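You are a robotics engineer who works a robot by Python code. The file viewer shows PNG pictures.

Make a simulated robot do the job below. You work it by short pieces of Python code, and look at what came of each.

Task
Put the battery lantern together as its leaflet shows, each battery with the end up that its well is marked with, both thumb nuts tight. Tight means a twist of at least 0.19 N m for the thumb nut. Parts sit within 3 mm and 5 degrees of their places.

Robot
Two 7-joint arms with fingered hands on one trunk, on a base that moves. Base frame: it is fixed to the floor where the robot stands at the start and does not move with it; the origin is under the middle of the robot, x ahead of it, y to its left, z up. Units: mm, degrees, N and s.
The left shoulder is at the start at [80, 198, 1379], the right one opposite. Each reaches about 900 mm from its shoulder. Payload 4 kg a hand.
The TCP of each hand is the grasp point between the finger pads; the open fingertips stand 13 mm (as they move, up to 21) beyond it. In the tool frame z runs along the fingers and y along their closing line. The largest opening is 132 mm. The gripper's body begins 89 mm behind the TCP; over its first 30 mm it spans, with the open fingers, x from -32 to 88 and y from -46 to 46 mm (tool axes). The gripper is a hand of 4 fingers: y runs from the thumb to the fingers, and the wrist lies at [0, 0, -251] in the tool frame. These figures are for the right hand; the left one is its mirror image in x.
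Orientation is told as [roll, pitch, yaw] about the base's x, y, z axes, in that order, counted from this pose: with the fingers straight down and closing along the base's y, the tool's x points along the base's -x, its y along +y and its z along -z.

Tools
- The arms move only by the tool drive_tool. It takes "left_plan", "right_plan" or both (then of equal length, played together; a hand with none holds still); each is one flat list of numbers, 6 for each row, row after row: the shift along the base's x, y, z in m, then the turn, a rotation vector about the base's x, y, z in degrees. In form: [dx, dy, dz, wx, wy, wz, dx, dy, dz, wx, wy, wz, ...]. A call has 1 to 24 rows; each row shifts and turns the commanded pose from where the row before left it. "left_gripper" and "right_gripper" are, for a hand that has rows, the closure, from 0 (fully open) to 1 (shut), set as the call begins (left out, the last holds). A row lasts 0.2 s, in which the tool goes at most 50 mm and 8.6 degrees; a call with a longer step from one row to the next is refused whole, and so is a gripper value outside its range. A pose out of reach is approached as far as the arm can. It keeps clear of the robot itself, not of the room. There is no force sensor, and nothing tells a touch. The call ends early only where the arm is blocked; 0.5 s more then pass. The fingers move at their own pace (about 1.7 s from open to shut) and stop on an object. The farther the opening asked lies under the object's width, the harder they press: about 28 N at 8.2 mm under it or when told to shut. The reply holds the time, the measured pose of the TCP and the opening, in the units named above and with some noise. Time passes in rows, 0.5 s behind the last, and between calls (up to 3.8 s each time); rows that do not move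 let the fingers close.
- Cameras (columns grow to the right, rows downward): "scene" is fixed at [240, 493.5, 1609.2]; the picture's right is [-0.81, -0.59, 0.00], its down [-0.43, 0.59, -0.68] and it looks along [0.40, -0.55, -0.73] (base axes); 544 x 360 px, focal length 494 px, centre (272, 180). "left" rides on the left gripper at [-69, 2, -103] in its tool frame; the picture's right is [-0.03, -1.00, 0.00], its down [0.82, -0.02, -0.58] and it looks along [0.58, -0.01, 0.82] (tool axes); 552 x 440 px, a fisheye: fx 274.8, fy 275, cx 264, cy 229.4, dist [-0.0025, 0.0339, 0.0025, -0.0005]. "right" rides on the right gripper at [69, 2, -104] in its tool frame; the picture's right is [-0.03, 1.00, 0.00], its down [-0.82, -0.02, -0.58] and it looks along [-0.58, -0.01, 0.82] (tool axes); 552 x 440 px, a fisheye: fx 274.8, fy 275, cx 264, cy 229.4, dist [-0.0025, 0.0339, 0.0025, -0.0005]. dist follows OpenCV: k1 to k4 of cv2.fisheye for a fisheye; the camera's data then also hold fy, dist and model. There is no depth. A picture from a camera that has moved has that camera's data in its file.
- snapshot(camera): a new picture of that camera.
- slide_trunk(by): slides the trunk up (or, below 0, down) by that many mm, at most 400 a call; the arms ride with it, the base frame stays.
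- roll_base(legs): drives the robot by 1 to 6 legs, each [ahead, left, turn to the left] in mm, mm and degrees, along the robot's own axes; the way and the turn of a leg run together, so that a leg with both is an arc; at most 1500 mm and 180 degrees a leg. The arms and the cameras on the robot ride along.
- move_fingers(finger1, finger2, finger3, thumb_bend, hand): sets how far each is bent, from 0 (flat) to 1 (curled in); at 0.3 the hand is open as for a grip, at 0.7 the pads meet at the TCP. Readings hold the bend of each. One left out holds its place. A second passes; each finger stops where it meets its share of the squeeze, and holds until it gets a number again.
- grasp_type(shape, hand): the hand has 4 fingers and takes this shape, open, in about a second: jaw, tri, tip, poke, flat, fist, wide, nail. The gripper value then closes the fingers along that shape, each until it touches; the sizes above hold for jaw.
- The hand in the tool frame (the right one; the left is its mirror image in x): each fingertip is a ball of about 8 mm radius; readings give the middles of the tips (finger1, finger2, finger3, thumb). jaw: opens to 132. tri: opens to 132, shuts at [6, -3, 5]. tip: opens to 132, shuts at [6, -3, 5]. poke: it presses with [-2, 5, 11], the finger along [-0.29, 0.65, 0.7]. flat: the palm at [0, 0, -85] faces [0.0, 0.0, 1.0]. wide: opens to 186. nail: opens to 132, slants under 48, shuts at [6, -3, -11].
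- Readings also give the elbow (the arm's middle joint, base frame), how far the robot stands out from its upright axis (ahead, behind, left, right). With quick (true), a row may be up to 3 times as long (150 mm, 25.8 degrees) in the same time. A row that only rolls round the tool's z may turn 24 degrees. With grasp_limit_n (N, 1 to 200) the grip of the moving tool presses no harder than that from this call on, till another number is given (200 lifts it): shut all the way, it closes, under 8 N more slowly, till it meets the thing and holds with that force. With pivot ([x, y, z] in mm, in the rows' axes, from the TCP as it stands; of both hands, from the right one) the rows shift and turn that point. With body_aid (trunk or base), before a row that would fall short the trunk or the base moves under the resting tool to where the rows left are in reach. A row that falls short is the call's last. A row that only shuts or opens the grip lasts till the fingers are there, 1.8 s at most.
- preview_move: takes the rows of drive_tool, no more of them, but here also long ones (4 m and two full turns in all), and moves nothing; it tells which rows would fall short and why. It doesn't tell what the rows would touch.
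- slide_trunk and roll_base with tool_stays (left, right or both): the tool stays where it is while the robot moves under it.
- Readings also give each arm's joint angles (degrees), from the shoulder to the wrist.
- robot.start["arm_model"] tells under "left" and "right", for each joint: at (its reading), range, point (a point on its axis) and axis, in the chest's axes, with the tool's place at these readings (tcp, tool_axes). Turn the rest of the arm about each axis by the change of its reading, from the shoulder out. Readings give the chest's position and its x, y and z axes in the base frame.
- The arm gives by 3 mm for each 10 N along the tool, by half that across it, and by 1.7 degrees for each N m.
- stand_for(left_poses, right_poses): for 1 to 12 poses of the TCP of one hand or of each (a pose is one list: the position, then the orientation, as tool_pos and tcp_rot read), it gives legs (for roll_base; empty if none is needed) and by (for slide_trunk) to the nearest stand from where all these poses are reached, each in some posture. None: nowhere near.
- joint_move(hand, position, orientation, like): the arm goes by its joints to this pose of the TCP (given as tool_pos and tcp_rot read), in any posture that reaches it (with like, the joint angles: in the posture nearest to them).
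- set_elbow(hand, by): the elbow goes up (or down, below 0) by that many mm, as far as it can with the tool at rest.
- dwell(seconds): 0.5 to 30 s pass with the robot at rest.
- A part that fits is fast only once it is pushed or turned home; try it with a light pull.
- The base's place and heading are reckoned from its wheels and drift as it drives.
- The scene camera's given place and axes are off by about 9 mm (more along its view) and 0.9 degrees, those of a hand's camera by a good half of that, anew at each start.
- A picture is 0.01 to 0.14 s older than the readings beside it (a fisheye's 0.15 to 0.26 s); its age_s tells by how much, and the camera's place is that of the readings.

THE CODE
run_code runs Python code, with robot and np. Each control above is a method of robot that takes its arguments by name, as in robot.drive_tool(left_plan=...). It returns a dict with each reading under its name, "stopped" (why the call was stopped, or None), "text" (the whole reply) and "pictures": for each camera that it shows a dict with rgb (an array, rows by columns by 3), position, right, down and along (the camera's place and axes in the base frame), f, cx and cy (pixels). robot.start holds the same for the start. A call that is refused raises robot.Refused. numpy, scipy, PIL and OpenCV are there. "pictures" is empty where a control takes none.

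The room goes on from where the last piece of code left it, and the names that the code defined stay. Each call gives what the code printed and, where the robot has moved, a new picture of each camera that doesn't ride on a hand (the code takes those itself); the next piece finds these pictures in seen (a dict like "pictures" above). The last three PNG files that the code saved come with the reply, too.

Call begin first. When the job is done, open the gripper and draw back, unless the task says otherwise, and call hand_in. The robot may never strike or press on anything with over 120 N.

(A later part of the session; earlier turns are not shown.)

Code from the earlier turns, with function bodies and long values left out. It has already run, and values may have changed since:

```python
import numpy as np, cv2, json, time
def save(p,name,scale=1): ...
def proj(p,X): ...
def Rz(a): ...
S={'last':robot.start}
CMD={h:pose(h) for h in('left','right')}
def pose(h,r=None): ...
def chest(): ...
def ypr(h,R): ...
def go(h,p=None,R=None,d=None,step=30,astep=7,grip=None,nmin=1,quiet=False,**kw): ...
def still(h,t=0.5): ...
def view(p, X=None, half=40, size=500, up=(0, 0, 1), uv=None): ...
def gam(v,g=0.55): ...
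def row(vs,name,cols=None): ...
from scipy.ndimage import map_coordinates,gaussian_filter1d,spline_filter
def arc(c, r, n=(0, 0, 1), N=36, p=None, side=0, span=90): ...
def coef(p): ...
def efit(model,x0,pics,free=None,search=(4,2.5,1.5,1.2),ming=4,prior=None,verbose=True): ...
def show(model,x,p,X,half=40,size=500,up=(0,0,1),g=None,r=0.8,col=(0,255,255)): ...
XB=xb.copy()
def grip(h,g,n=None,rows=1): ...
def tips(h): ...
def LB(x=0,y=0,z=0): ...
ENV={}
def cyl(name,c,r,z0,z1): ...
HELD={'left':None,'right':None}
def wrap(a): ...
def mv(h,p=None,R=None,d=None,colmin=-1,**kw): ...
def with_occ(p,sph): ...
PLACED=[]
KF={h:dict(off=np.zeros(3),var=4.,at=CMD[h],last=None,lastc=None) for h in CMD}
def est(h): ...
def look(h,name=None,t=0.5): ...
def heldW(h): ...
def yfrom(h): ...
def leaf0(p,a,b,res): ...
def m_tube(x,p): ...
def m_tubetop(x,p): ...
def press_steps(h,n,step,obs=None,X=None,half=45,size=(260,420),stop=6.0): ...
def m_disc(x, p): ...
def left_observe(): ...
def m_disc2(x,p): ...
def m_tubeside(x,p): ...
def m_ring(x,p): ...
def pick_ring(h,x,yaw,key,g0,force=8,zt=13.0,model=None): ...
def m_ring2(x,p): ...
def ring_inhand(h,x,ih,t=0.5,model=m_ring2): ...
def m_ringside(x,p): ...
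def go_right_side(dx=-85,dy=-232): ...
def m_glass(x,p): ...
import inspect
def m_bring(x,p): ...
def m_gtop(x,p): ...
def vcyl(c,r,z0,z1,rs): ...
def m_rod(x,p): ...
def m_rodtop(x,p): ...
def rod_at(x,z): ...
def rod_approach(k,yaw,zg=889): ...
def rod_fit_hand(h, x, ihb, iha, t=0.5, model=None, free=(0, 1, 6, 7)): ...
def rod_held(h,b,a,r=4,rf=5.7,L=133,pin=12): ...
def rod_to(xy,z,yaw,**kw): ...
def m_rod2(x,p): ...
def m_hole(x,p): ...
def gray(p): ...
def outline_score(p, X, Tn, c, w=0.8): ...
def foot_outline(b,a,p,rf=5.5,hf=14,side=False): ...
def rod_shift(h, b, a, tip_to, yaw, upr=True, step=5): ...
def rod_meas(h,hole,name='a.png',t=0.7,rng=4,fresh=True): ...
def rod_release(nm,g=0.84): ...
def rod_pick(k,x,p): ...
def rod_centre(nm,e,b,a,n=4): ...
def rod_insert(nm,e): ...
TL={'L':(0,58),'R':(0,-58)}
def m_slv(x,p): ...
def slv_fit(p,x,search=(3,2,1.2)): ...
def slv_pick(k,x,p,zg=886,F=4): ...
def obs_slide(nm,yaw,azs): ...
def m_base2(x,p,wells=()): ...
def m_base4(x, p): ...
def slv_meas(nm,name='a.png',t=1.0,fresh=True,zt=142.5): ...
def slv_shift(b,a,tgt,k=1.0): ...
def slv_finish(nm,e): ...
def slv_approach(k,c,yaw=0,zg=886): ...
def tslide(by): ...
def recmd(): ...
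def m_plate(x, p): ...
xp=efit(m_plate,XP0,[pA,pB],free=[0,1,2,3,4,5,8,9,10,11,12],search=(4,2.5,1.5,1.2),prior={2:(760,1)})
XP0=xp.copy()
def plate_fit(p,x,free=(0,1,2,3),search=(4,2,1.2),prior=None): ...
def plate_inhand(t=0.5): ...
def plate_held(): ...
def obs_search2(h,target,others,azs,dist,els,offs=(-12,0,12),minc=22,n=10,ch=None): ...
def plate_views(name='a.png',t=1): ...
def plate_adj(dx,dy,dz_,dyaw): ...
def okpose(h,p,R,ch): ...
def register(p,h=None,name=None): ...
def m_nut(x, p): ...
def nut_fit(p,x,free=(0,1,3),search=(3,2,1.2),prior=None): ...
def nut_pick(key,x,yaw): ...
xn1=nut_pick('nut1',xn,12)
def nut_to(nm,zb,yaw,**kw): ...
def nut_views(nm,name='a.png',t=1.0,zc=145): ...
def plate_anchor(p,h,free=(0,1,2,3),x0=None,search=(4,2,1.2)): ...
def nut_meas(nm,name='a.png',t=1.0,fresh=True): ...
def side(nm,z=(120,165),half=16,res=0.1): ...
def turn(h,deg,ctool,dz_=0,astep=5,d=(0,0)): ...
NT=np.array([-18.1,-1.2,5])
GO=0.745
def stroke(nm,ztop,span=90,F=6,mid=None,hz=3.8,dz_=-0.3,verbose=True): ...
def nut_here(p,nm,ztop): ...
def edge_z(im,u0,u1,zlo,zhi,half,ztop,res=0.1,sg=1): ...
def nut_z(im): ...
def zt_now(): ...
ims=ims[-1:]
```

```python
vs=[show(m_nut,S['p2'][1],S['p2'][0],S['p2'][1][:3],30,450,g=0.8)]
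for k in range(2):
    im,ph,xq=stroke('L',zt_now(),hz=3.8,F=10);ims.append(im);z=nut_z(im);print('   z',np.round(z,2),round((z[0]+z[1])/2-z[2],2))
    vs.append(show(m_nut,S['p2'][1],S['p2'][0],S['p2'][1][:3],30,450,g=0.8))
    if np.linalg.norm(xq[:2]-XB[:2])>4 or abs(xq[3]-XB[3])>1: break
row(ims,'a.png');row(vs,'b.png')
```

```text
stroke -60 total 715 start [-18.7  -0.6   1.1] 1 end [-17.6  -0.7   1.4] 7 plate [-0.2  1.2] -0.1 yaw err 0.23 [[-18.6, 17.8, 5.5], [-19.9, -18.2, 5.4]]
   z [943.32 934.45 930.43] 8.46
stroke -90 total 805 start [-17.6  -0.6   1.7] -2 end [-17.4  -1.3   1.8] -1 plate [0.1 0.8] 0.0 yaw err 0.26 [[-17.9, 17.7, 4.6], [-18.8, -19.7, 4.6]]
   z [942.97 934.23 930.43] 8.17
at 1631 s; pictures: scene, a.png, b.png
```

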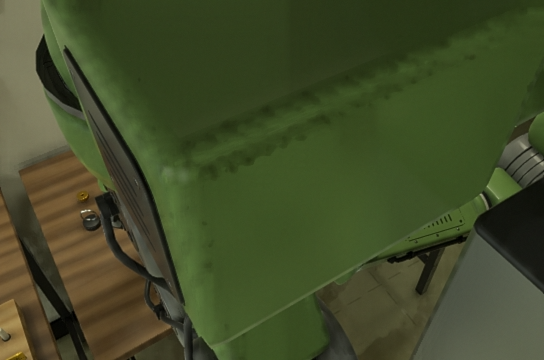

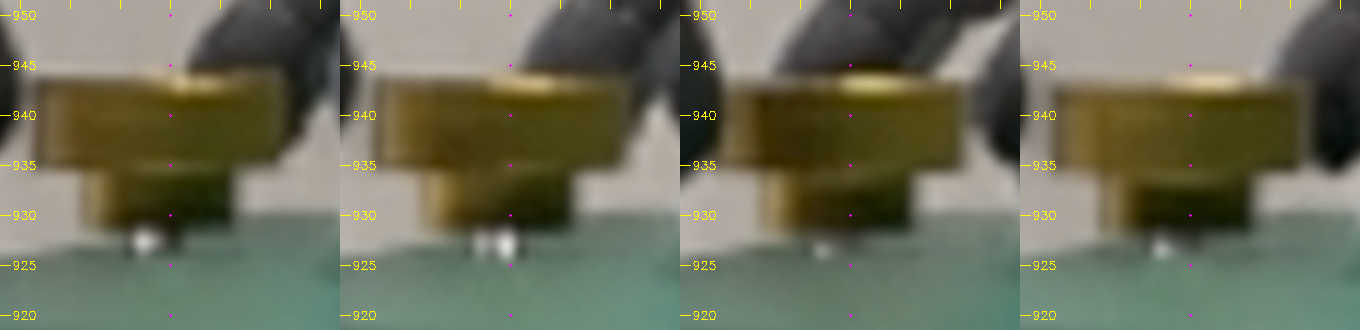

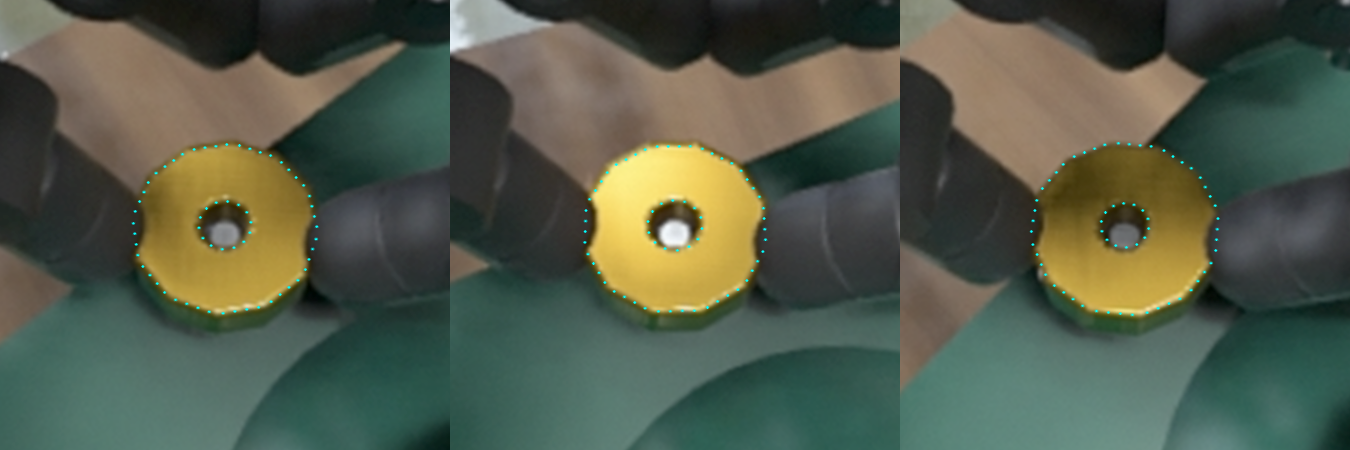

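```python
ims=ims[-1:]
for k in range(8):
    im,ph,xq=stroke('L',zt_now(),hz=3.6,F=10);ims.append(im);z=nut_z(im);print('   z',np.round(z,2),round((z[0]+z[1])/2-z[2],2))
    if np.linalg.norm(xq[:2]-XB[:2])>4 or abs(xq[3]-XB[3])>0.8: break
row(ims,'a.png',cols=5);row([show(m_nut,S['p2'][1],S['p2'][0],S['p2'][1][:3],30,450,g=0.8)],'b.png')
```

```text
stroke -90 total 895 start [-18.1  -1.    1.4] 2 end [-17.8  -1.6   0.8] 4 plate [-0.9  2.2] -0.2 yaw err -0.13 [[-18.5, 16.7, 3.6], [-19.1, -19.4, 4.8]]
   z [942.74 933.4  930.43] 7.64
stroke -90 total 985 start [-17.7  -0.9   1.7] -2 end [-18.3  -1.6   1.5] 5 plate [-0.6  1. ] -0.1 yaw err 0.1 [[-18.7, 16.9, 4.6], [-19.4, -18.7, 4.0]]
   z [942.57 933.28 930.44] 7.48
stroke -90 total 1075 start [-17.6  -1.2   1.8] -3 end [-18.2  -1.6   1.2] 2 plate [0.6 0.6] 0.0 yaw err 0.26 [[-17.8, 17.0, 4.9], [-17.9, -19.9, 4.5]]
   z [942.49 933.14 930.38] 7.44
stroke -90 total 1165 start [-17.6   0.    1.7] 1 end [-17.6  -1.1   1.6] 5 plate [0.6 0.3] -0.1 yaw err -0.04 [[-18.4, 17.4, 4.8], [-18.0, -19.4, 5.2]]
   z [942.43 933.07 930.34] 7.41
stroke -90 total 1255 start [-18.   -0.6   1.8] 4 end [-18.   -1.3   1.5] 6 plate [0.4 0.4] -0.1 yaw err 0.16 [[-17.0, 17.1, 5.1], [-17.8, -19.4, 5.8]]
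   z [941.32 932.88 930.43] 6.67
stroke -90 total 1345 start [-18.4  -1.4   1.7] -1 end [-18.9  -1.8   1.9] 4 plate [-0.  -0.1] -0.1 yaw err 0.08 [[-18.3, 15.7, 5.5], [-17.5, -18.8, 4.7]]
   z [941.4  932.02 930.3 ] 6.41
stroke -90 total 1435 start [-18.   -1.1   1.5] 2 end [-18.5  -1.3   1.8] 7 plate [0.6 1.3] -0.0 yaw err 0.17 [[-18.3, 16.8, 5.1], [-18.9, -18.5, 5.9]]
   z [941.22 931.84 930.32] 6.21
stroke -60 total 1495 start [-18.6  -0.9   2.2] 0 end [-18.6  -1.4   1.4] 7 plate [-0.1 -0. ] 0.0 yaw err 0.21 [[-17.9, 17.2, 4.7], [-19.5, -19.3, 4.7]]
   z [941.17 931.83 930.24] 6.26
at 1730 s; pictures: scene, a.png, b.png
```

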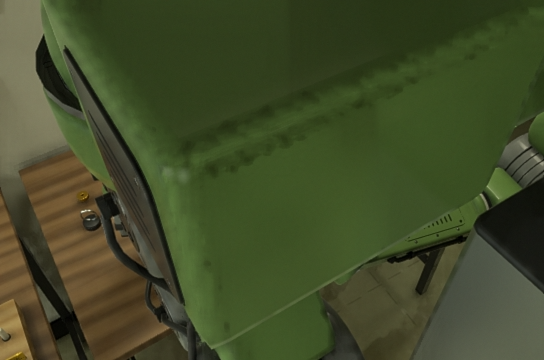

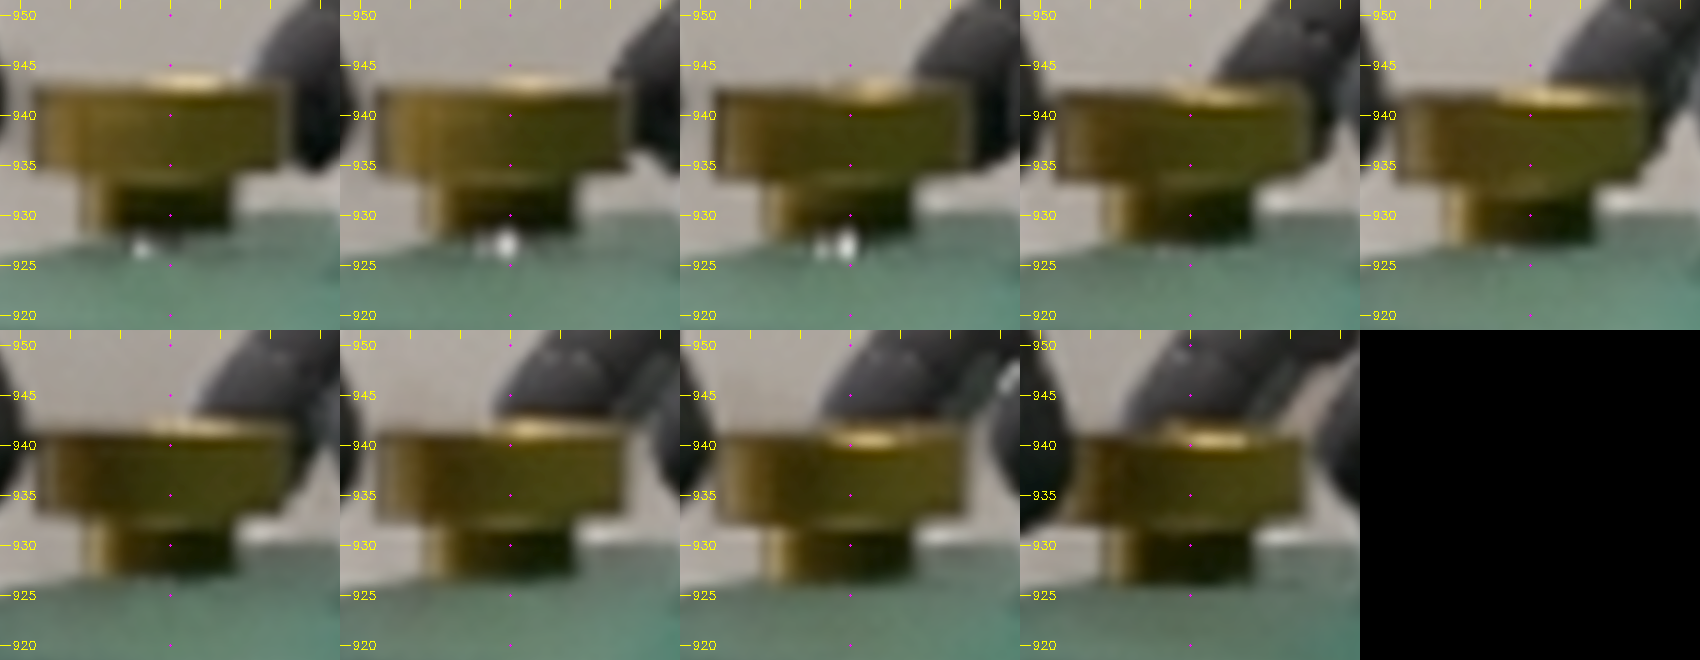

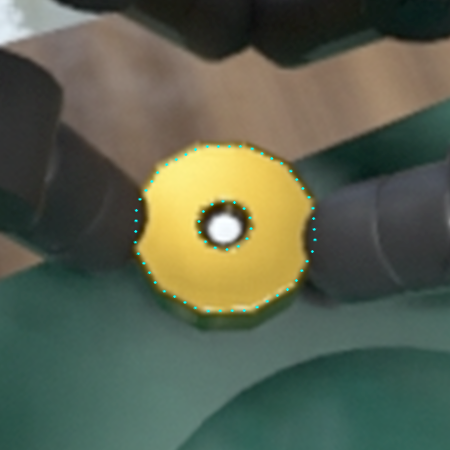

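```python
def fine(nm,ztop,F,span=70,step=10,hz=3.8,stop_lag=None,stop_yaw=2.0,name='b.png'):
    mid={'L':97,'R':-83}[nm];y0=ypr('left',CMD['left'][1])[0]
    turn('left',wrap(mid+span/2-y0),NT,astep=8)
    for it in range(4):
        p=look('left',t=0.6);x2,ih,ph,xq=nut_here(p,nm,ztop);d=ih-[NT[0],NT[1]*0.5,5-hz];R=p['tcp'][1]
        if abs(d[0])<0.6 and abs(d[1])<0.8 and abs(d[2])<0.9 and (abs(ph)<5 or it>0): break
        if abs(ph)>=5 and it==0: turn('left',ph if ph<9 else ph-30,NT)
        go('left',d=R@d*0.8,step=2,quiet=True)
    grip('left',1,F);p=look('left',t=0.8);x2,ih,ph,xq=nut_here(p,nm,ztop);a0=x2[3];ya=ypr('left',CMD['left'][1])[0];w0=xq[3];tot=0;nut=0;vs=[gam(view(p,x2[:3],22,240),0.8)]
    print('gripped',round(ya),ih.round(1),round(ph),tips('left')[[0,3]].tolist(),'yaw err',round(ypr('left',pose('left')[1])[0]-ya,2))
    while wrap(ya-tot-step-(mid-span/2))>-6:
        turn('left',-step,NT,-0.02,astep=5);tot+=step;p=look('left',t=0.6);x2,ih,ph,xq=nut_here(p,nm,ztop)
        da=-((x2[3]-a0+step/2+15)%30-15-step/2);nut+=da;a0=x2[3];vs.append(gam(view(p,x2[:3],22,240),0.8))
        print('hand',tot,'nut',round(nut,1),'lantern',round(xq[3]-w0,2),(xq[:2]-XB[:2]).round(1),'yaw err',round(ypr('left',pose('left')[1])[0]-ypr('left',CMD['left'][1])[0],2),'in hand',ih.round(1),tips('left')[[0,3]].tolist())
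        if abs(xq[3]-w0)>stop_yaw or (stop_lag and tot-nut>stop_lag): break
    row(vs,name,cols=min(len(vs),5));S['turned']+=nut
    return tot,nut,xq
def letgo(nm):
    grip('left',GO);still('left');im=side(nm,z=(122,155),half=17);z=nut_z(im);print('   z',np.round(z,2),round((z[0]+z[1])/2-z[2],2));return im
tot,nut,xq=fine('L',144.3,10,stop_lag=20);row([letgo('L')],'a.png')
```

```text
gripped 132 [-17.9  -0.2   1.2] 3 [[-18.3, 19.2, 4.7], [-19.3, -19.3, 5.3]] yaw err -0.14
hand 10 nut 10.4 lantern 0.07 [0.1 0.8] yaw err 0.16 in hand [-17.6  -0.6   1.2] [[-17.9, 17.8, 3.9], [-18.8, -18.2, 4.8]]
hand 20 nut 18.4 lantern 0.2 [0.7 0.4] yaw err 0.36 in hand [-18.   -0.7   1.2] [[-17.9, 17.8, 3.9], [-19.6, -18.9, 5.3]]
hand 30 nut 28.8 lantern -0.0 [-0.   0.5] yaw err 0.36 in hand [-18.1  -0.8   1.4] [[-18.6, 17.9, 5.0], [-17.2, -18.2, 5.1]]
hand 40 nut 40.1 lantern -0.04 [0.3 0.6] yaw err 0.16 in hand [-17.8  -1.    1.6] [[-18.5, 16.9, 5.4], [-17.8, -18.8, 4.5]]
hand 50 nut 49.0 lantern -0.25 [-0.2  0.4] yaw err 0.06 in hand [-18.4  -1.1   1.6] [[-18.5, 16.9, 5.4], [-18.5, -19.3, 5.6]]
hand 60 nut 56.8 lantern -0.03 [-0.1  0.2] yaw err 0.06 in hand [-18.4  -1.2   1.6] [[-18.5, 16.9, 5.4], [-18.5, -19.3, 5.6]]
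hand 70 nut 65.9 lantern 0.02 [0.5 0.7] yaw err 0.26 in hand [-18.1  -1.1   1.8] [[-18.5, 16.9, 5.4], [-18.5, -19.3, 5.6]]
   z [941.06 931.67 930.14] 6.23
at 1747 s; pictures: scene, b.png, a.png
```

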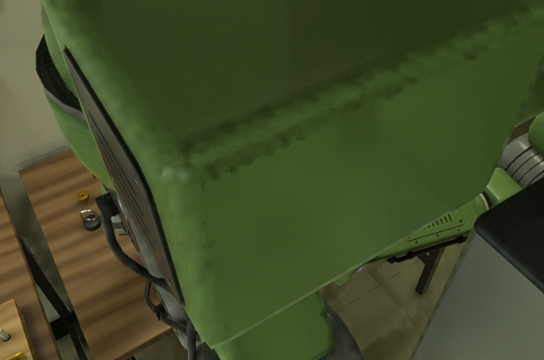

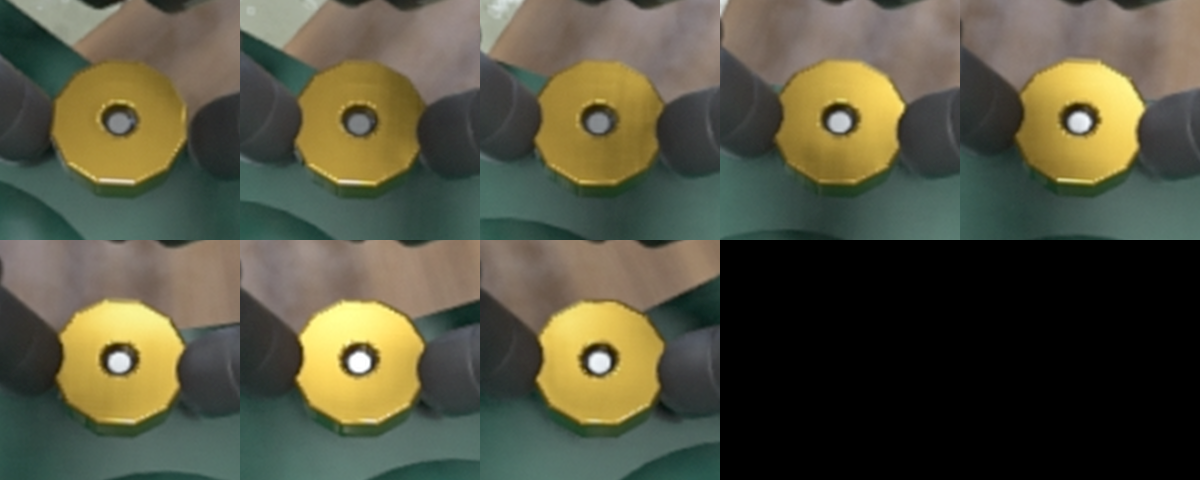

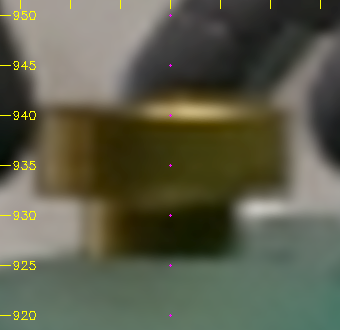

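```python
for k in range(3):
    tot,nut,xq=fine('L',144.1,10,stop_lag=18)
    im=letgo('L')
    if tot-nut>12 or abs(xq[3]-XB[3])>1: break
row([im],'a.png')
```

```text
gripped 132 [-18.2  -1.1   1.5] -5 [[-18.0, 17.5, 5.2], [-17.9, -20.0, 4.4]] yaw err 0.26
hand 10 nut 6.4 lantern -0.22 [0.1 0.1] yaw err 0.26 in hand [-18.2  -1.2   1.6] [[-18.1, 16.6, 4.9], [-18.4, -19.6, 4.5]]
hand 20 nut 14.8 lantern -0.23 [-0.4  0.4] yaw err 0.06 in hand [-18.2  -1.4   1.7] [[-18.1, 16.6, 4.9], [-18.4, -19.6, 4.5]]
hand 30 nut 23.1 lantern -0.31 [-1.   0.5] yaw err 0.46 in hand [-18.   -1.5   1.9] [[-18.1, 16.6, 4.9], [-19.2, -18.7, 4.5]]
hand 40 nut 29.3 lantern -0.4 [-0.5  0.7] yaw err 0.56 in hand [-17.9  -1.8   2.1] [[-18.1, 16.6, 4.9], [-19.2, -18.7, 4.5]]
hand 50 nut 37.2 lantern -0.26 [-0.5  0.9] yaw err 0.26 in hand [-16.9  -2.1   2.4] [[-17.7, 15.7, 4.6], [-17.7, -19.7, 5.1]]
hand 60 nut 37.1 lantern -0.22 [0.1 1.1] yaw err 0.06 in hand [-15.5  -2.3   2.7] [[-18.3, 15.6, 4.0], [-18.0, -19.8, 4.9]]
   z [945.2  931.54 930.  ] 8.37
at 1763 s; pictures: scene, b.png, a.png
```

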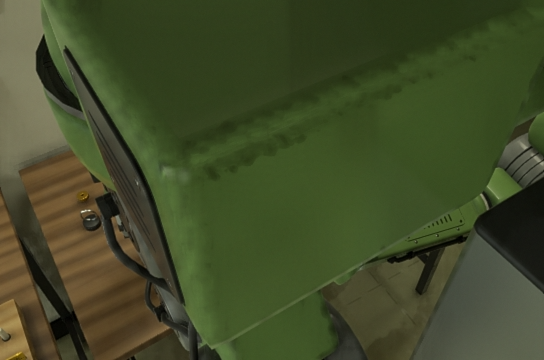

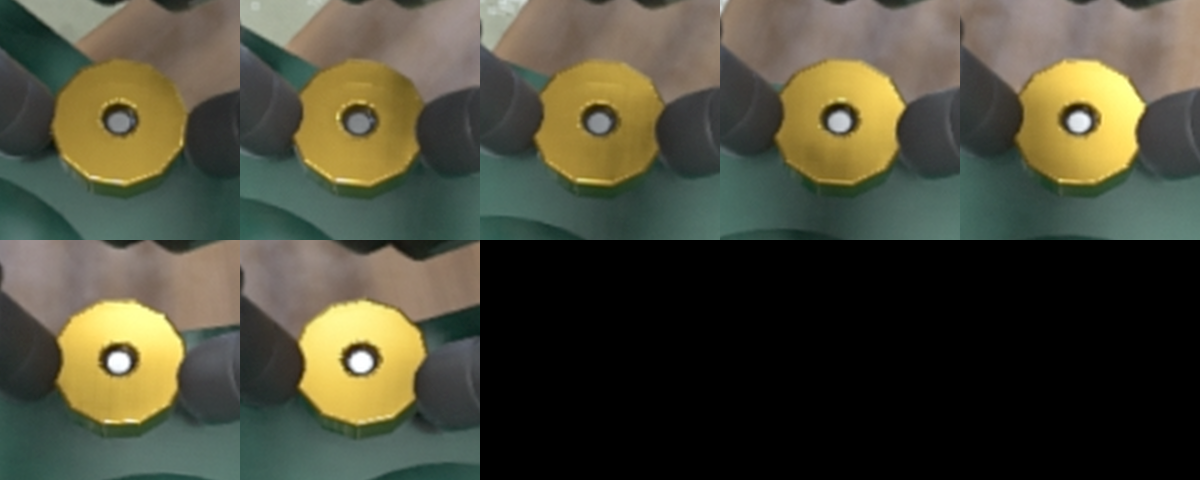

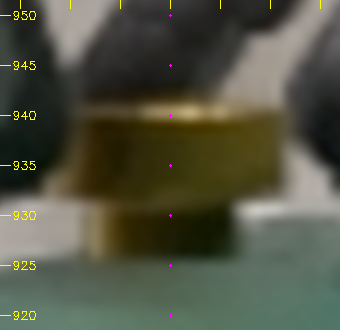

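```python
def cmdpic(p,h='left'):
    # the same picture, with the camera placed by the commanded pose
    t_,R=p['tcp'];A=CMD[h][1]@R.T;q=dict(p)
    q['position']=CMD[h][0]+A@(p['position']-t_)
    for k in('right','down','along'): q[k]=A@p[k]
    q['tcp']=(CMD[h][0].copy(),CMD[h][1].copy());q.pop('occ',None);return q
def twist(p):
    # apparent place of the plate when the hand is taken to be at its commanded pose
    q=cmdpic(p);x=plate_anchor(q,'left',x0=S.get('xpl'),search=(5,2.5,1.2,1.0));return x
def tighten(nm,ztop,F,span=60,step=5,hz=4.2,stop_lag=16,name='b.png',dry=False,nmax=99):
    mid={'L':97,'R':-83}[nm];y0=ypr('left',CMD['left'][1])[0]
    turn('left',wrap(mid+span/2-y0),NT,astep=8)
    for it in range(5):
        p=look('left',t=0.6);x2,ih,ph,xq=nut_here(p,nm,ztop);d=ih-[NT[0]-0.3,NT[1]*0.5,5-hz];R=p['tcp'][1]
        if abs(d[0])<0.45 and abs(d[1])<0.8 and abs(d[2])<0.8 and (abs(ph+3)<4 or it>0): break
        if abs(ph+3)>=4 and it==0: turn('left',ph+3 if ph<9 else ph-27,NT)
        go('left',d=R@d*0.75,step=2,quiet=True)
    turn('left',-1,NT);p=look('left',t=0.6);xa=twist(p)
    grip('left',1,F);p=look('left',t=2);x2,ih,ph,xq=nut_here(p,nm,ztop);a0=x2[3];ya=ypr('left',CMD['left'][1])[0];tot=0;nut=0;vs=[gam(view(p,x2[:3],22,240),0.8)];x0=twist(p)
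    print('gripped',round(ya),ih.round(1),round(ph),tips('left')[[0,3]].tolist(),'twist by grip',round(xa[3]-x0[3],2))
    for k in range(nmax):
        if wrap(ya-tot-step-(mid-span/2))<-12: break
        turn('left',-step,NT,0,astep=5);tot+=step;p=look('left',t=0);x2,ih,ph,xq=nut_here(p,nm,ztop);x1=twist(p)
        da=-((x2[3]-a0+step/2+15)%30-15-step/2);nut+=da;a0=x2[3];vs.append(gam(view(p,x2[:3],22,240),0.8))
        print('hand',tot,'nut',round(nut,1),'lantern',round(xq[3]-XB[3],2),(xq[:2]-XB[:2]).round(1),'twist',round(xa[3]-x1[3],2),'read',round(ypr('left',pose('left')[1])[0]-ypr('left',CMD['left'][1])[0],2),'in hand',ih.round(1),tips('left')[[0,3]].tolist())
        if abs(xq[3]-XB[3])>2 or tot-nut>stop_lag or abs(ih[0]-NT[0])>2.5: break
    p=look('left',t=0.5);x1=twist(p);grip('left',GO);p=look('left',t=0.8);x2=twist(p);R=CMD['left'][1]
    c1=x1[:3]+Rz(x1[3])@[*TL[nm],0];c2=x2[:3]+Rz(x2[3])@[*TL[nm],0]
    print('spring-back: yaw',round(x2[3]-x1[3],2),'shift at the nut (tool)',R.T@(c2-c1),'rest twist',round(xa[3]-x2[3],2))
    row(vs,name,cols=min(len(vs),6));S['turned']+=nut
    return tot,nut,xq
tot,nut,xq=tighten('L',144.1,200)
row([side('L',z=(122,155),half=17)],'a.png')
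```

```text
Traceback (most recent call last):
  File "code257", line 2, in nut_here
    t_,R=p['tcp'];x=plate_anchor(p,'left',x0=S.get('xpl'));S['xpl']=x;T=x[:3]+Rz(x[3])@[*TL[nm],0];x1=xn1.copy();x1[:3]=[T[0],T[1],x[2]+ztop-122.5];x1[6:8]=0;x1[4]=12.2
                    ~~~~~~~~~~~~^^^^^^^^^^^^^^^^^^^^^^^^^^
  File "code250", line 7, in plate_anchor
    x=efit(m,x,[with_occ(p,np.vstack(sph))],free=list(free),search=search,verbose=False,prior={2:(x[2],1.0)});o=S['fit']['obs'][0];S['pm']=m
  File "code25", line 56, in efit
    r=least_squares(f,x[free],loss='cauchy',f_scale=max(0.25,s/5),max_nfev=15,diff_step=None);x[free]=r.x
  File "code25", line 51, in f
    e=[((proj(p,cat(model(z,p))[0])-o[0])*o[1]).sum(1)*(1 if raw else o[2]) for p,o in zip(pics,obs)]
         ~~~~~~~~~~~~~~~~~~~~~~~~~~^~~~~
ValueError: operands could not be broadcast together with shapes (24,2) (140,2)
at 1774 s; pictures: scene
```

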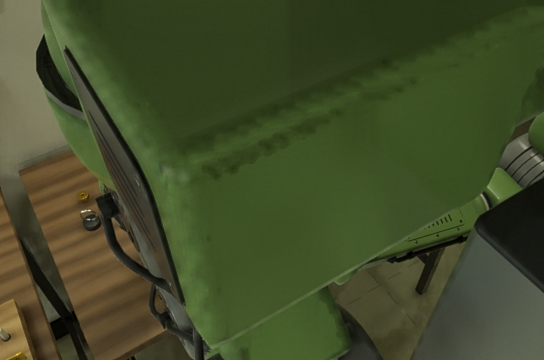

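```python
print(S['xpl'][:4],XB[:4],ypr('left',CMD['left'][1]),CMD['left'][0],pose('left')[0],tips('left').tolist())
pl=look('left');pr=look('right',t=0)
row([gam(view(pl,LB(0,58,140),70,500),0.8),gam(view(pr,LB(0,20,100),110,500),0.8)],'a.png');save(pl['rgb'],'b.png')
```

```text
[585.37 393.36 920.03   6.48] [585.8 393.5 796.5   6.9] [126.   0.  -0.] [569.58 462.76 935.43] [567.62 467.55 943.2 ] [[-18.2, 16.3, 4.0], [18.1, 4.6, 3.3], [18.2, -4.3, 3.4], [-18.2, -17.4, 3.4]]
at 1774 s; pictures: scene, a.png, b.png
```

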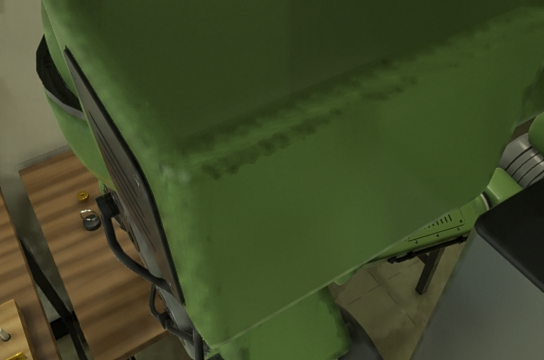

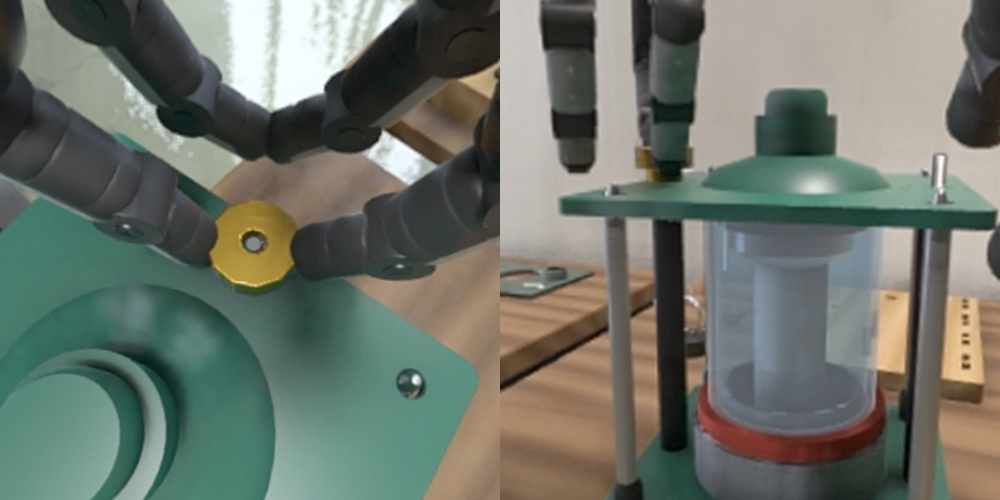

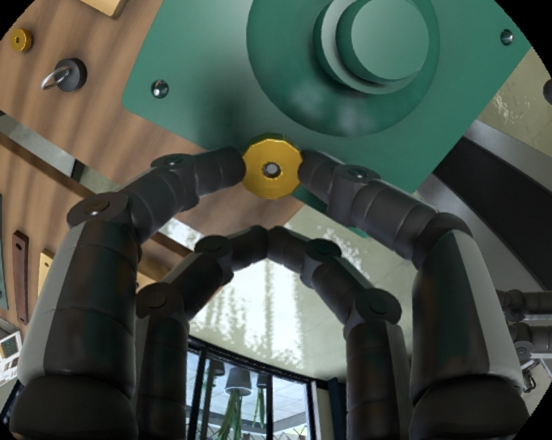

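```python
print(S['last']['text'][:900])
src=inspect.getsource(m_plate).replace("above=(p['position']-c)@a>25","above=p['position'][2]-XP0[2]>25");exec(src)
r1=pose('left')[0].copy();print('est',est('left')[0],KF['left']['off'])
grip('left',GO);p=look('left',t=1);print('read before',r1,'after release',pose('left')[0])
row([side('L',z=(120,160),half=50,res=0.15)],'a.png')
```

```text
time_s: 1774.0
left_tool_pos: [697.0, 228.6, 943.2]
left_tcp_rot: [-0.3, 0.3, -74.9]
left_opening: 14.5
left_shape: jaw
left_bend: [0.65, 0.72, 0.72, 0.63]
left_fingertips: [[-18.2, 16.3, 4.0], [18.1, 4.6, 3.3], [18.2, -4.3, 3.4], [-18.2, -17.4, 3.4]]
left_joint angles: [-0.4, -49.3, 95.8, 54.6, 45.0, -126.9, 81.5]
left_elbow: [413.7, 337.3, 1170.5]
right_tool_pos: [562.4, 188.6, 937.6]
right_tcp_rot: [-0.5, -53.0, 7.9]
right_opening: 131.8
right_shape: jaw
right_bend: [0.3, 0.3, 0.3, 0.3]
right_fingertips: [[17.5, 74.3, 5.1], [-18.1, 73.0, 5.5], [-18.2, -74.6, 4.7], [19.5, -75.1, 5.4]]
right_joint angles: [-80.3, -49.0, 48.7, 96.9, -22.1, -76.9, -9.3]
right_elbow: [206.7, -103.8, 1091.8]
trunk travel left (down, up): [-778.0, 62.0]
robot x, y, heading: [249.3, 188.1, -21.2]
stands out: [472.0, 275.0, 275.0, 400.0]
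chest position: [249.9, 191.2, 1367.9]
chest axes: [[0.9334, -0.359, -0.0
est [568.87 467.16 942.57] [-0.71  4.41  7.14]
read before [567.62 467.55 943.2 ] after release [567.86 467.75 943.8 ]
at 1776 s; pictures: scene, a.png
```

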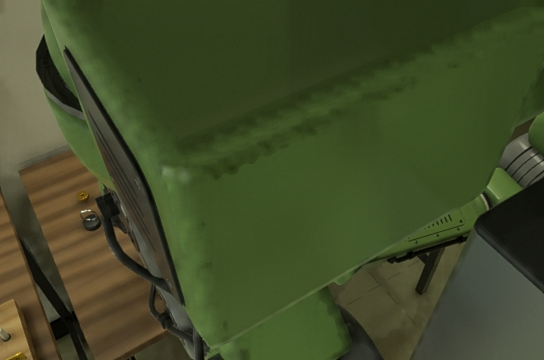

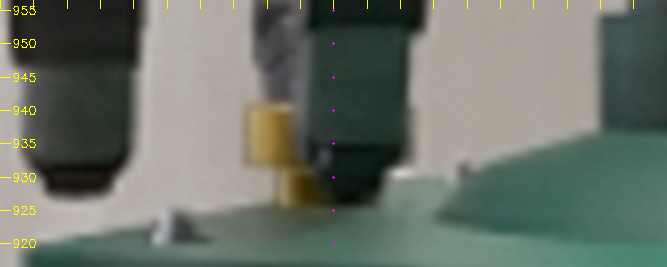

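```python
for k in range(2):
    z0=pose('left')[0].copy();go('left',d=[0,0,4],step=2,quiet=True);still('left');print(pose('left')[0]-z0,S['last']['left_joint angles'],chest()[0])
row([side('L',z=(120,160),half=50,res=0.15)],'a.png')
```

```text
[-0.17  1.01  1.3 ] [-0.2, -49.4, 96.2, 55.0, 45.5, -127.7, 81.9] [ 163.83  271.97 1367.9 ]
[ 0.09 -1.9   4.3 ] [-0.2, -49.4, 96.3, 55.5, 46.2, -128.8, 82.7] [ 163.83  271.97 1367.9 ]
at 1779 s; pictures: scene, a.png
```

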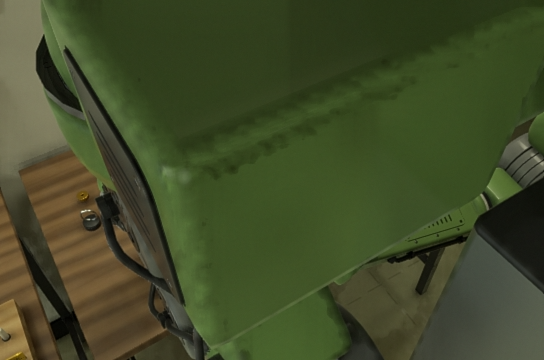

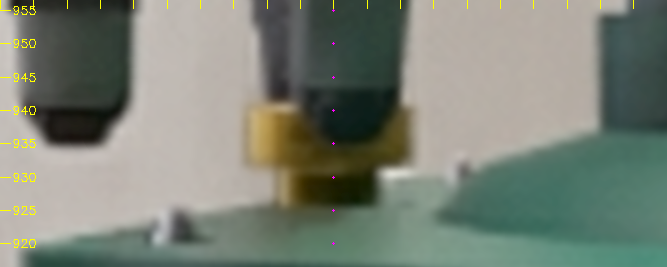

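```python
for h in CMD: KF[h]['var']=4;KF[h]['last']=None
look('left');look('right',t=0);recmd()
tslide(28);mv('right',d=[0,0,-28],quiet=True);go('left',d=[0,0,-26],step=8,quiet=True)
for h in CMD: KF[h]['var']=4
look('left');look('right',t=0);recmd();print(S['last']['left_joint angles'],chest()[0])
p=look('left');x2,ih,ph,xq=nut_here(p,'L',144.1);print(ih,ph)
go('left',d=p['tcp'][1]@(ih-[NT[0],-0.6,0.8]),step=3,quiet=True)
tot,nut,xq=tighten('L',144.1,200)
row([side('L',z=(122,155),half=17)],'a.png')
```

```text
trunk 24.1 read-cmd [-0.27  0.43  0.81] t 1781.0
[-0.4, -45.4, 87.3, 61.2, 46.8, -129.7, 83.4] [ 165.08  271.49 1388.3 ]
[-18.37  -0.33  10.02] -6.055505736744067
gripped 126 [-18.8  -0.6  -0.1] -6 [[-18.4, 16.8, 3.3], [-17.8, -17.9, 4.1]] twist by grip -0.07
hand 5 nut 3.3 lantern 0.18 [-0.3  0.3] twist -0.7 read 0.06 in hand [-19.8  -0.7  -2.3] [[-18.4, 16.8, 3.3], [-17.8, -17.9, 4.1]]
hand 10 nut 9.5 lantern 0.12 [-1.  -0.4] twist -0.34 read 0.26 in hand [-19.4  -1.6  -3.1] [[-18.4, 16.8, 3.3], [-17.8, -17.9, 4.1]]
hand 15 nut 15.5 lantern -0.14 [-1.6  0.1] twist 3.17 read 0.36 in hand [-19.3  -2.1  -2.8] [[-18.4, 16.8, 3.3], [-17.8, -17.9, 4.1]]
hand 20 nut 12.5 lantern -1.63 [-1.7  0.1] twist 1.34 read 0.16 in hand [-19.2  -0.8   0.1] [[-18.4, 16.8, 3.3], [-17.8, -16.7, 3.7]]
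hand 25 nut 19.4 lantern -4.37 [-4.7 -0.2] twist 4.5 read 0.56 in hand [-19.2  -0.7   0. ] [[-18.4, 16.8, 3.3], [-18.7, -17.4, 4.4]]
spring-back: yaw 3.18 shift at the nut (tool) [-0.62 -1.05  0.27] rest twist 0.62
at 1796 s; pictures: scene, b.png, a.png
```

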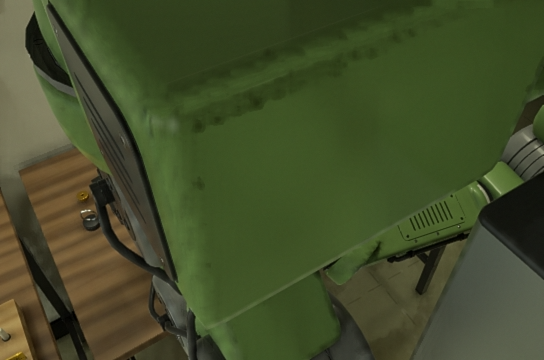

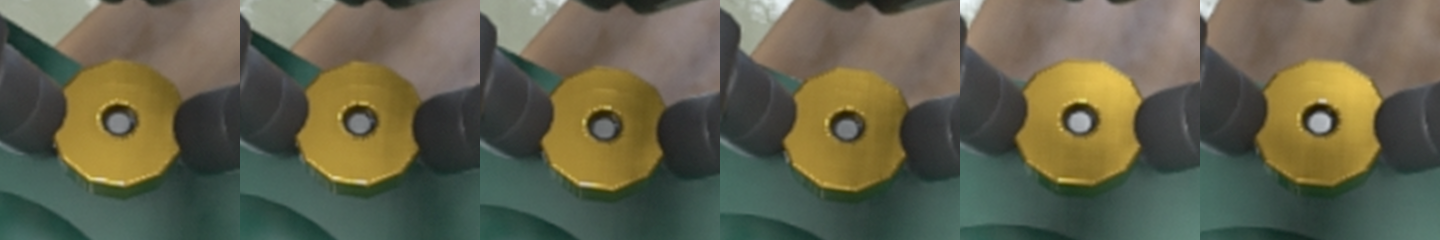

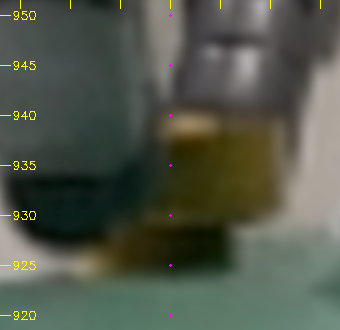

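```python
def relantern(xn_):
    A=Rz(xn_[3]-XB[3]);t=np.r_[xn_[:2],0]-A@np.r_[XB[:2],0]
    for k,e in list(ENV.items()):
        if k.startswith('L_') or k in('base','tieL','tieR'):
            ENV[k]=('c',(A@np.r_[e[1],0]+t)[:2],*e[2:]) if e[0]=='c' else ('b',A@e[1]+t,A@e[2],e[3])
    for i,a in enumerate(PLACED): PLACED[i]=np.c_[a[:,:3]@A.T+t,a[:,3]]
    XB[:2]=xn_[:2];XB[3]=xn_[3];S['xpl']=None
def find_plate(p,h='left',rng=(-8,-6,-4,-2,0,2),about=None):
    bs=None
    for dy in rng:
        c=LB(*about,0) if about else LB();x0=np.r_[c+Rz(dy)@(LB()-c),XB[3]+dy];x0[2]=XB[2]+122.5
        try: x=plate_anchor(p,h,x0=x0,search=(5,3,2,1.2))
        except ValueError: continue
        o=S['fit']['obs'][0];sc=(o[2]*(abs(S['fit']['e'][0])<0.5)).sum()
        if bs is None or sc>bs[0]: bs=(sc,x)
    print('plate',bs[1][:4],'score',round(bs[0]));return bs[1]
cyl('L_nutL',LB(0,58,0),13,920,941)
mv('left',d=[0,0,50],step=10,quiet=True,minc=-3,skip=['L_nutL'])
pl=look('left');pr=look('right',t=0);x=find_plate(pl,about=(0,58))
x0=XB.copy();x0[[0,1,3]]=x[[0,1,3]]
xb_=efit(m_base4,x0,[with_occ(pr,np.vstack(PLACED))],free=[0,1,2,3],search=(4,2,1.2),prior={2:(XB[2],1)})
row([show(S['pm'],x,pl,x[:3],100,500,g=0.8),show(m_base4,xb_,pr,LB(0,0,50),110,500,g=0.8)],'a.png')
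```

```text
plate [585.19 393.62 919.65   6.4 ] score 51
fit [585.33 394.63 795.6    6.85  19.    11.57   8.47  55.     3.54  70.  ] | sd [0.22 0.1  0.22 0.09] | med [0.2] n [79]
at 1798 s; pictures: scene, a.png
```

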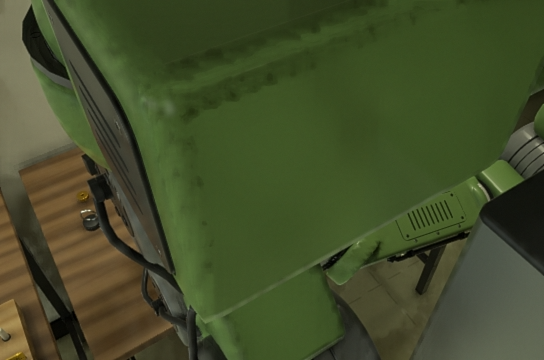

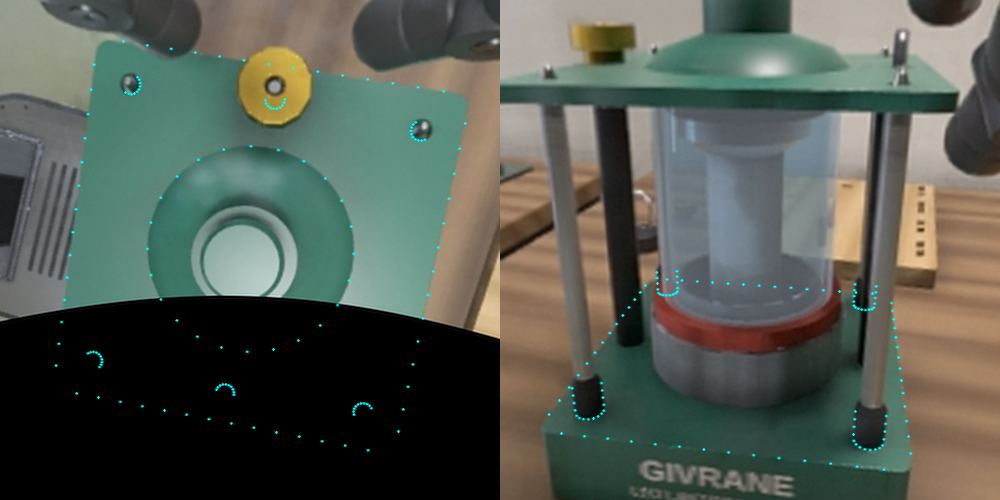

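```python
def plate_anchor(p,h,free=(0,1,2,3),x0=None,search=(4,2,1.2)):
    x=xp.copy();x[:3]=LB(0,0,122.8);x[3]=XB[3]-0.2;x[4]=5.5;x[6:8]=0
    if x0 is not None and S.get('chain'): x[[0,1,3]]=x0[[0,1,3]]
    XP0[:]=x;sph=[np.array([[*LB(0,0,z),r] for z,r in((135,17),(145,17),(155,14))]+[[*LB(*TL[n],z),14] for n in TL for z in(135,141) if n in S['nuts']])]
    if HELD[h] is not None: w=heldW(h);sph.append(np.c_[w[:,:3],w[:,3]+8])
    def m(x,p): return m_plate(x,p)[:-4]+[arc(np.r_[x[:2],x[2]+x[4]],40,N=36)]
    x=efit(m,x,[with_occ(p,np.vstack(sph))],free=list(free),search=search,verbose=False,prior={2:(x[2],0.3),0:(x[0],5),1:(x[1],5),3:(x[3],3)});o=S['fit']['obs'][0];S['pm']=m
    S['pq']=(int(o[3].sum()),round(float(np.median(abs(S['fit']['e'][0][o[3]]))),2));return x
def tighten(nm,ztop,F,span=60,step=5,hz=4.2,stop_lag=16,name='b.png',nmax=99):
    mid={'L':97,'R':-83}[nm];y0=ypr('left',CMD['left'][1])[0];log=[]
    turn('left',wrap(mid+span/2-y0),NT,astep=8)
    for it in range(5):
        p=look('left',t=0.6);x2,ih,ph,xq=nut_here(p,nm,ztop);d=ih-[NT[0]+0.2,NT[1]*0.5,5-hz];R=p['tcp'][1]
        if abs(d[0])<0.45 and abs(d[1])<0.8 and abs(d[2])<0.8 and (abs(ph+2)<4 or it>0): break
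        if abs(ph+2)>=4 and it==0: turn('left',ph+2 if ph<9 else ph-28,NT)
        go('left',d=R@d*0.75,step=2,quiet=True)
    turn('left',-1,NT);p=look('left',t=0.6);recmd();xa=twist(p)
    grip('left',1,F);p=look('left',t=2);x2,ih,ph,xq=nut_here(p,nm,ztop);a0=x2[3]-xq[3];ya=ypr('left',CMD['left'][1])[0];tot=0;nut=0;vs=[show(S['pm'],xq,p,x2[:3],70,300,g=0.8,r=0.5)];x0=twist(p)
    log.append((p,look('right',t=0)))
    print('gripped',round(ya),ih.round(1),round(ph),tips('left')[[0,3]].tolist(),'twist by grip',round(xa[3]-x0[3],2))
    for k in range(nmax):
        if wrap(ya-tot-step-(mid-span/2))<-12: break
        turn('left',-step,NT,0,astep=5);tot+=step;p=look('left',t=0.5);x2,ih,ph,xq=nut_here(p,nm,ztop);pq=S['pq'];x1=twist(p);log.append((p,look('right',t=0)))
        da=-((x2[3]-xq[3]-a0+step/2+15)%30-15-step/2);nut+=da;a0=x2[3]-xq[3];vs.append(show(S['pm'],xq,p,x2[:3],70,300,g=0.8,r=0.5))
        print('hand',tot,'nut',round(nut,1),'plate',round(xq[3]-XB[3],2),(xq[:2]-XB[:2]).round(1),pq,'twist',round(xa[3]-x1[3],2),'read',round(ypr('left',pose('left')[1])[0]-ypr('left',CMD['left'][1])[0],2),'in hand',ih.round(1),tips('left')[[0,3]].tolist())
        if abs(xq[3]-XB[3])>2 or tot-nut>stop_lag or abs(ih[0]-NT[0])>2.5: break
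    x1=twist(p);grip('left',GO);p=look('left',t=1);x2=twist(p);R=CMD['left'][1];log.append((p,look('right',t=0)))
    c1=x1[:3]+Rz(x1[3])@[*TL[nm],0];c2=x2[:3]+Rz(x2[3])@[*TL[nm],0]
    print('spring-back: yaw',round(x2[3]-x1[3],2),'shift at the nut (tool)',R.T@(c2-c1),'rest twist',round(xa[3]-x2[3],2))
    row(vs,name,cols=min(len(vs),5));S['turned']+=nut;S['log']=log
    return tot,nut,xq
turn('left',127-ypr('left',CMD['left'][1])[0],NT,astep=8)
go('left',d=[0,0,-30],step=8,quiet=True)
p=look('left');x2,ih,ph,xq=nut_here(p,'L',144.1);print(ih,ph)
go('left',d=p['tcp'][1]@(ih-[NT[0],-0.6,1.0]),step=3,quiet=True)
tot,nut,xq=tighten('L',144.1,200)
row([gam(view(q_[1],LB(0,0,70),100,300),0.8) for q_ in S['log']],'a.png',cols=5)
```

```text
[-18.38  -0.51  20.62] 5.730870131411336
gripped 134 [-17.2  -0.3   0.5] -3 [[-18.5, 17.1, 4.3], [-19.2, -17.0, 4.5]] twist by grip -0.11
hand 5 nut -1.0 plate -0.23 [-0.1  0.7] (68, 0.13) twist 0.04 read 0.52 in hand [-17.6  -0.3   0.4] [[-18.5, 17.1, 4.3], [-19.2, -17.0, 4.5]]
hand 10 nut 1.9 plate -0.37 [-0.2  0.4] (68, 0.14) twist -0.05 read 0.22 in hand [-17.7  -0.3   0.5] [[-18.5, 17.1, 4.3], [-19.2, -17.0, 4.5]]
hand 15 nut 7.9 plate -0.45 [-0.5  0.3] (63, 0.18) twist 0.24 read 0.42 in hand [-17.6  -0.5   0.4] [[-18.5, 17.1, 4.3], [-19.2, -17.0, 4.5]]
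hand 20 nut 13.1 plate -0.49 [-0.4  0.6] (53, 0.12) twist 0.13 read 0.32 in hand [-17.6  -0.5   0.5] [[-18.5, 17.1, 4.3], [-19.2, -17.0, 4.5]]
hand 25 nut 17.0 plate -0.52 [-0.4  0.6] (50, 0.16) twist 0.31 read 0.42 in hand [-17.6  -0.6   0.6] [[-18.5, 17.1, 4.3], [-19.2, -17.0, 4.5]]
hand 30 nut 20.9 plate -0.6 [-0.3  0.4] (53, 0.1) twist 0.15 read 0.22 in hand [-17.8  -0.6   0.5] [[-18.5, 17.1, 4.3], [-18.7, -17.5, 5.7]]
hand 35 nut 25.6 plate -0.58 [-0.2  0.4] (57, 0.14) twist 0.26 read 0.32 in hand [-17.7  -0.5   0.7] [[-18.5, 17.1, 4.3], [-19.2, -16.9, 5.0]]
hand 40 nut 30.1 plate -0.4 [-0.5  0.4] (59, 0.15) twist 0.17 read 0.42 in hand [-17.6  -0.6   0.5] [[-18.5, 17.1, 4.3], [-19.2, -16.9, 5.0]]
hand 45 nut 32.8 plate -0.79 [-0.8  2.7] (51, 0.11) twist 0.2 read 0.12 in hand [-14.5  -0.8   0.7] [[-17.6, 16.0, 4.3], [-17.9, -16.9, 5.1]]
spring-back: yaw -0.42 shift at the nut (tool) [ 1.21 -0.62  0.2 ] rest twist 0.62
at 1823 s; pictures: scene, b.png, a.png
```

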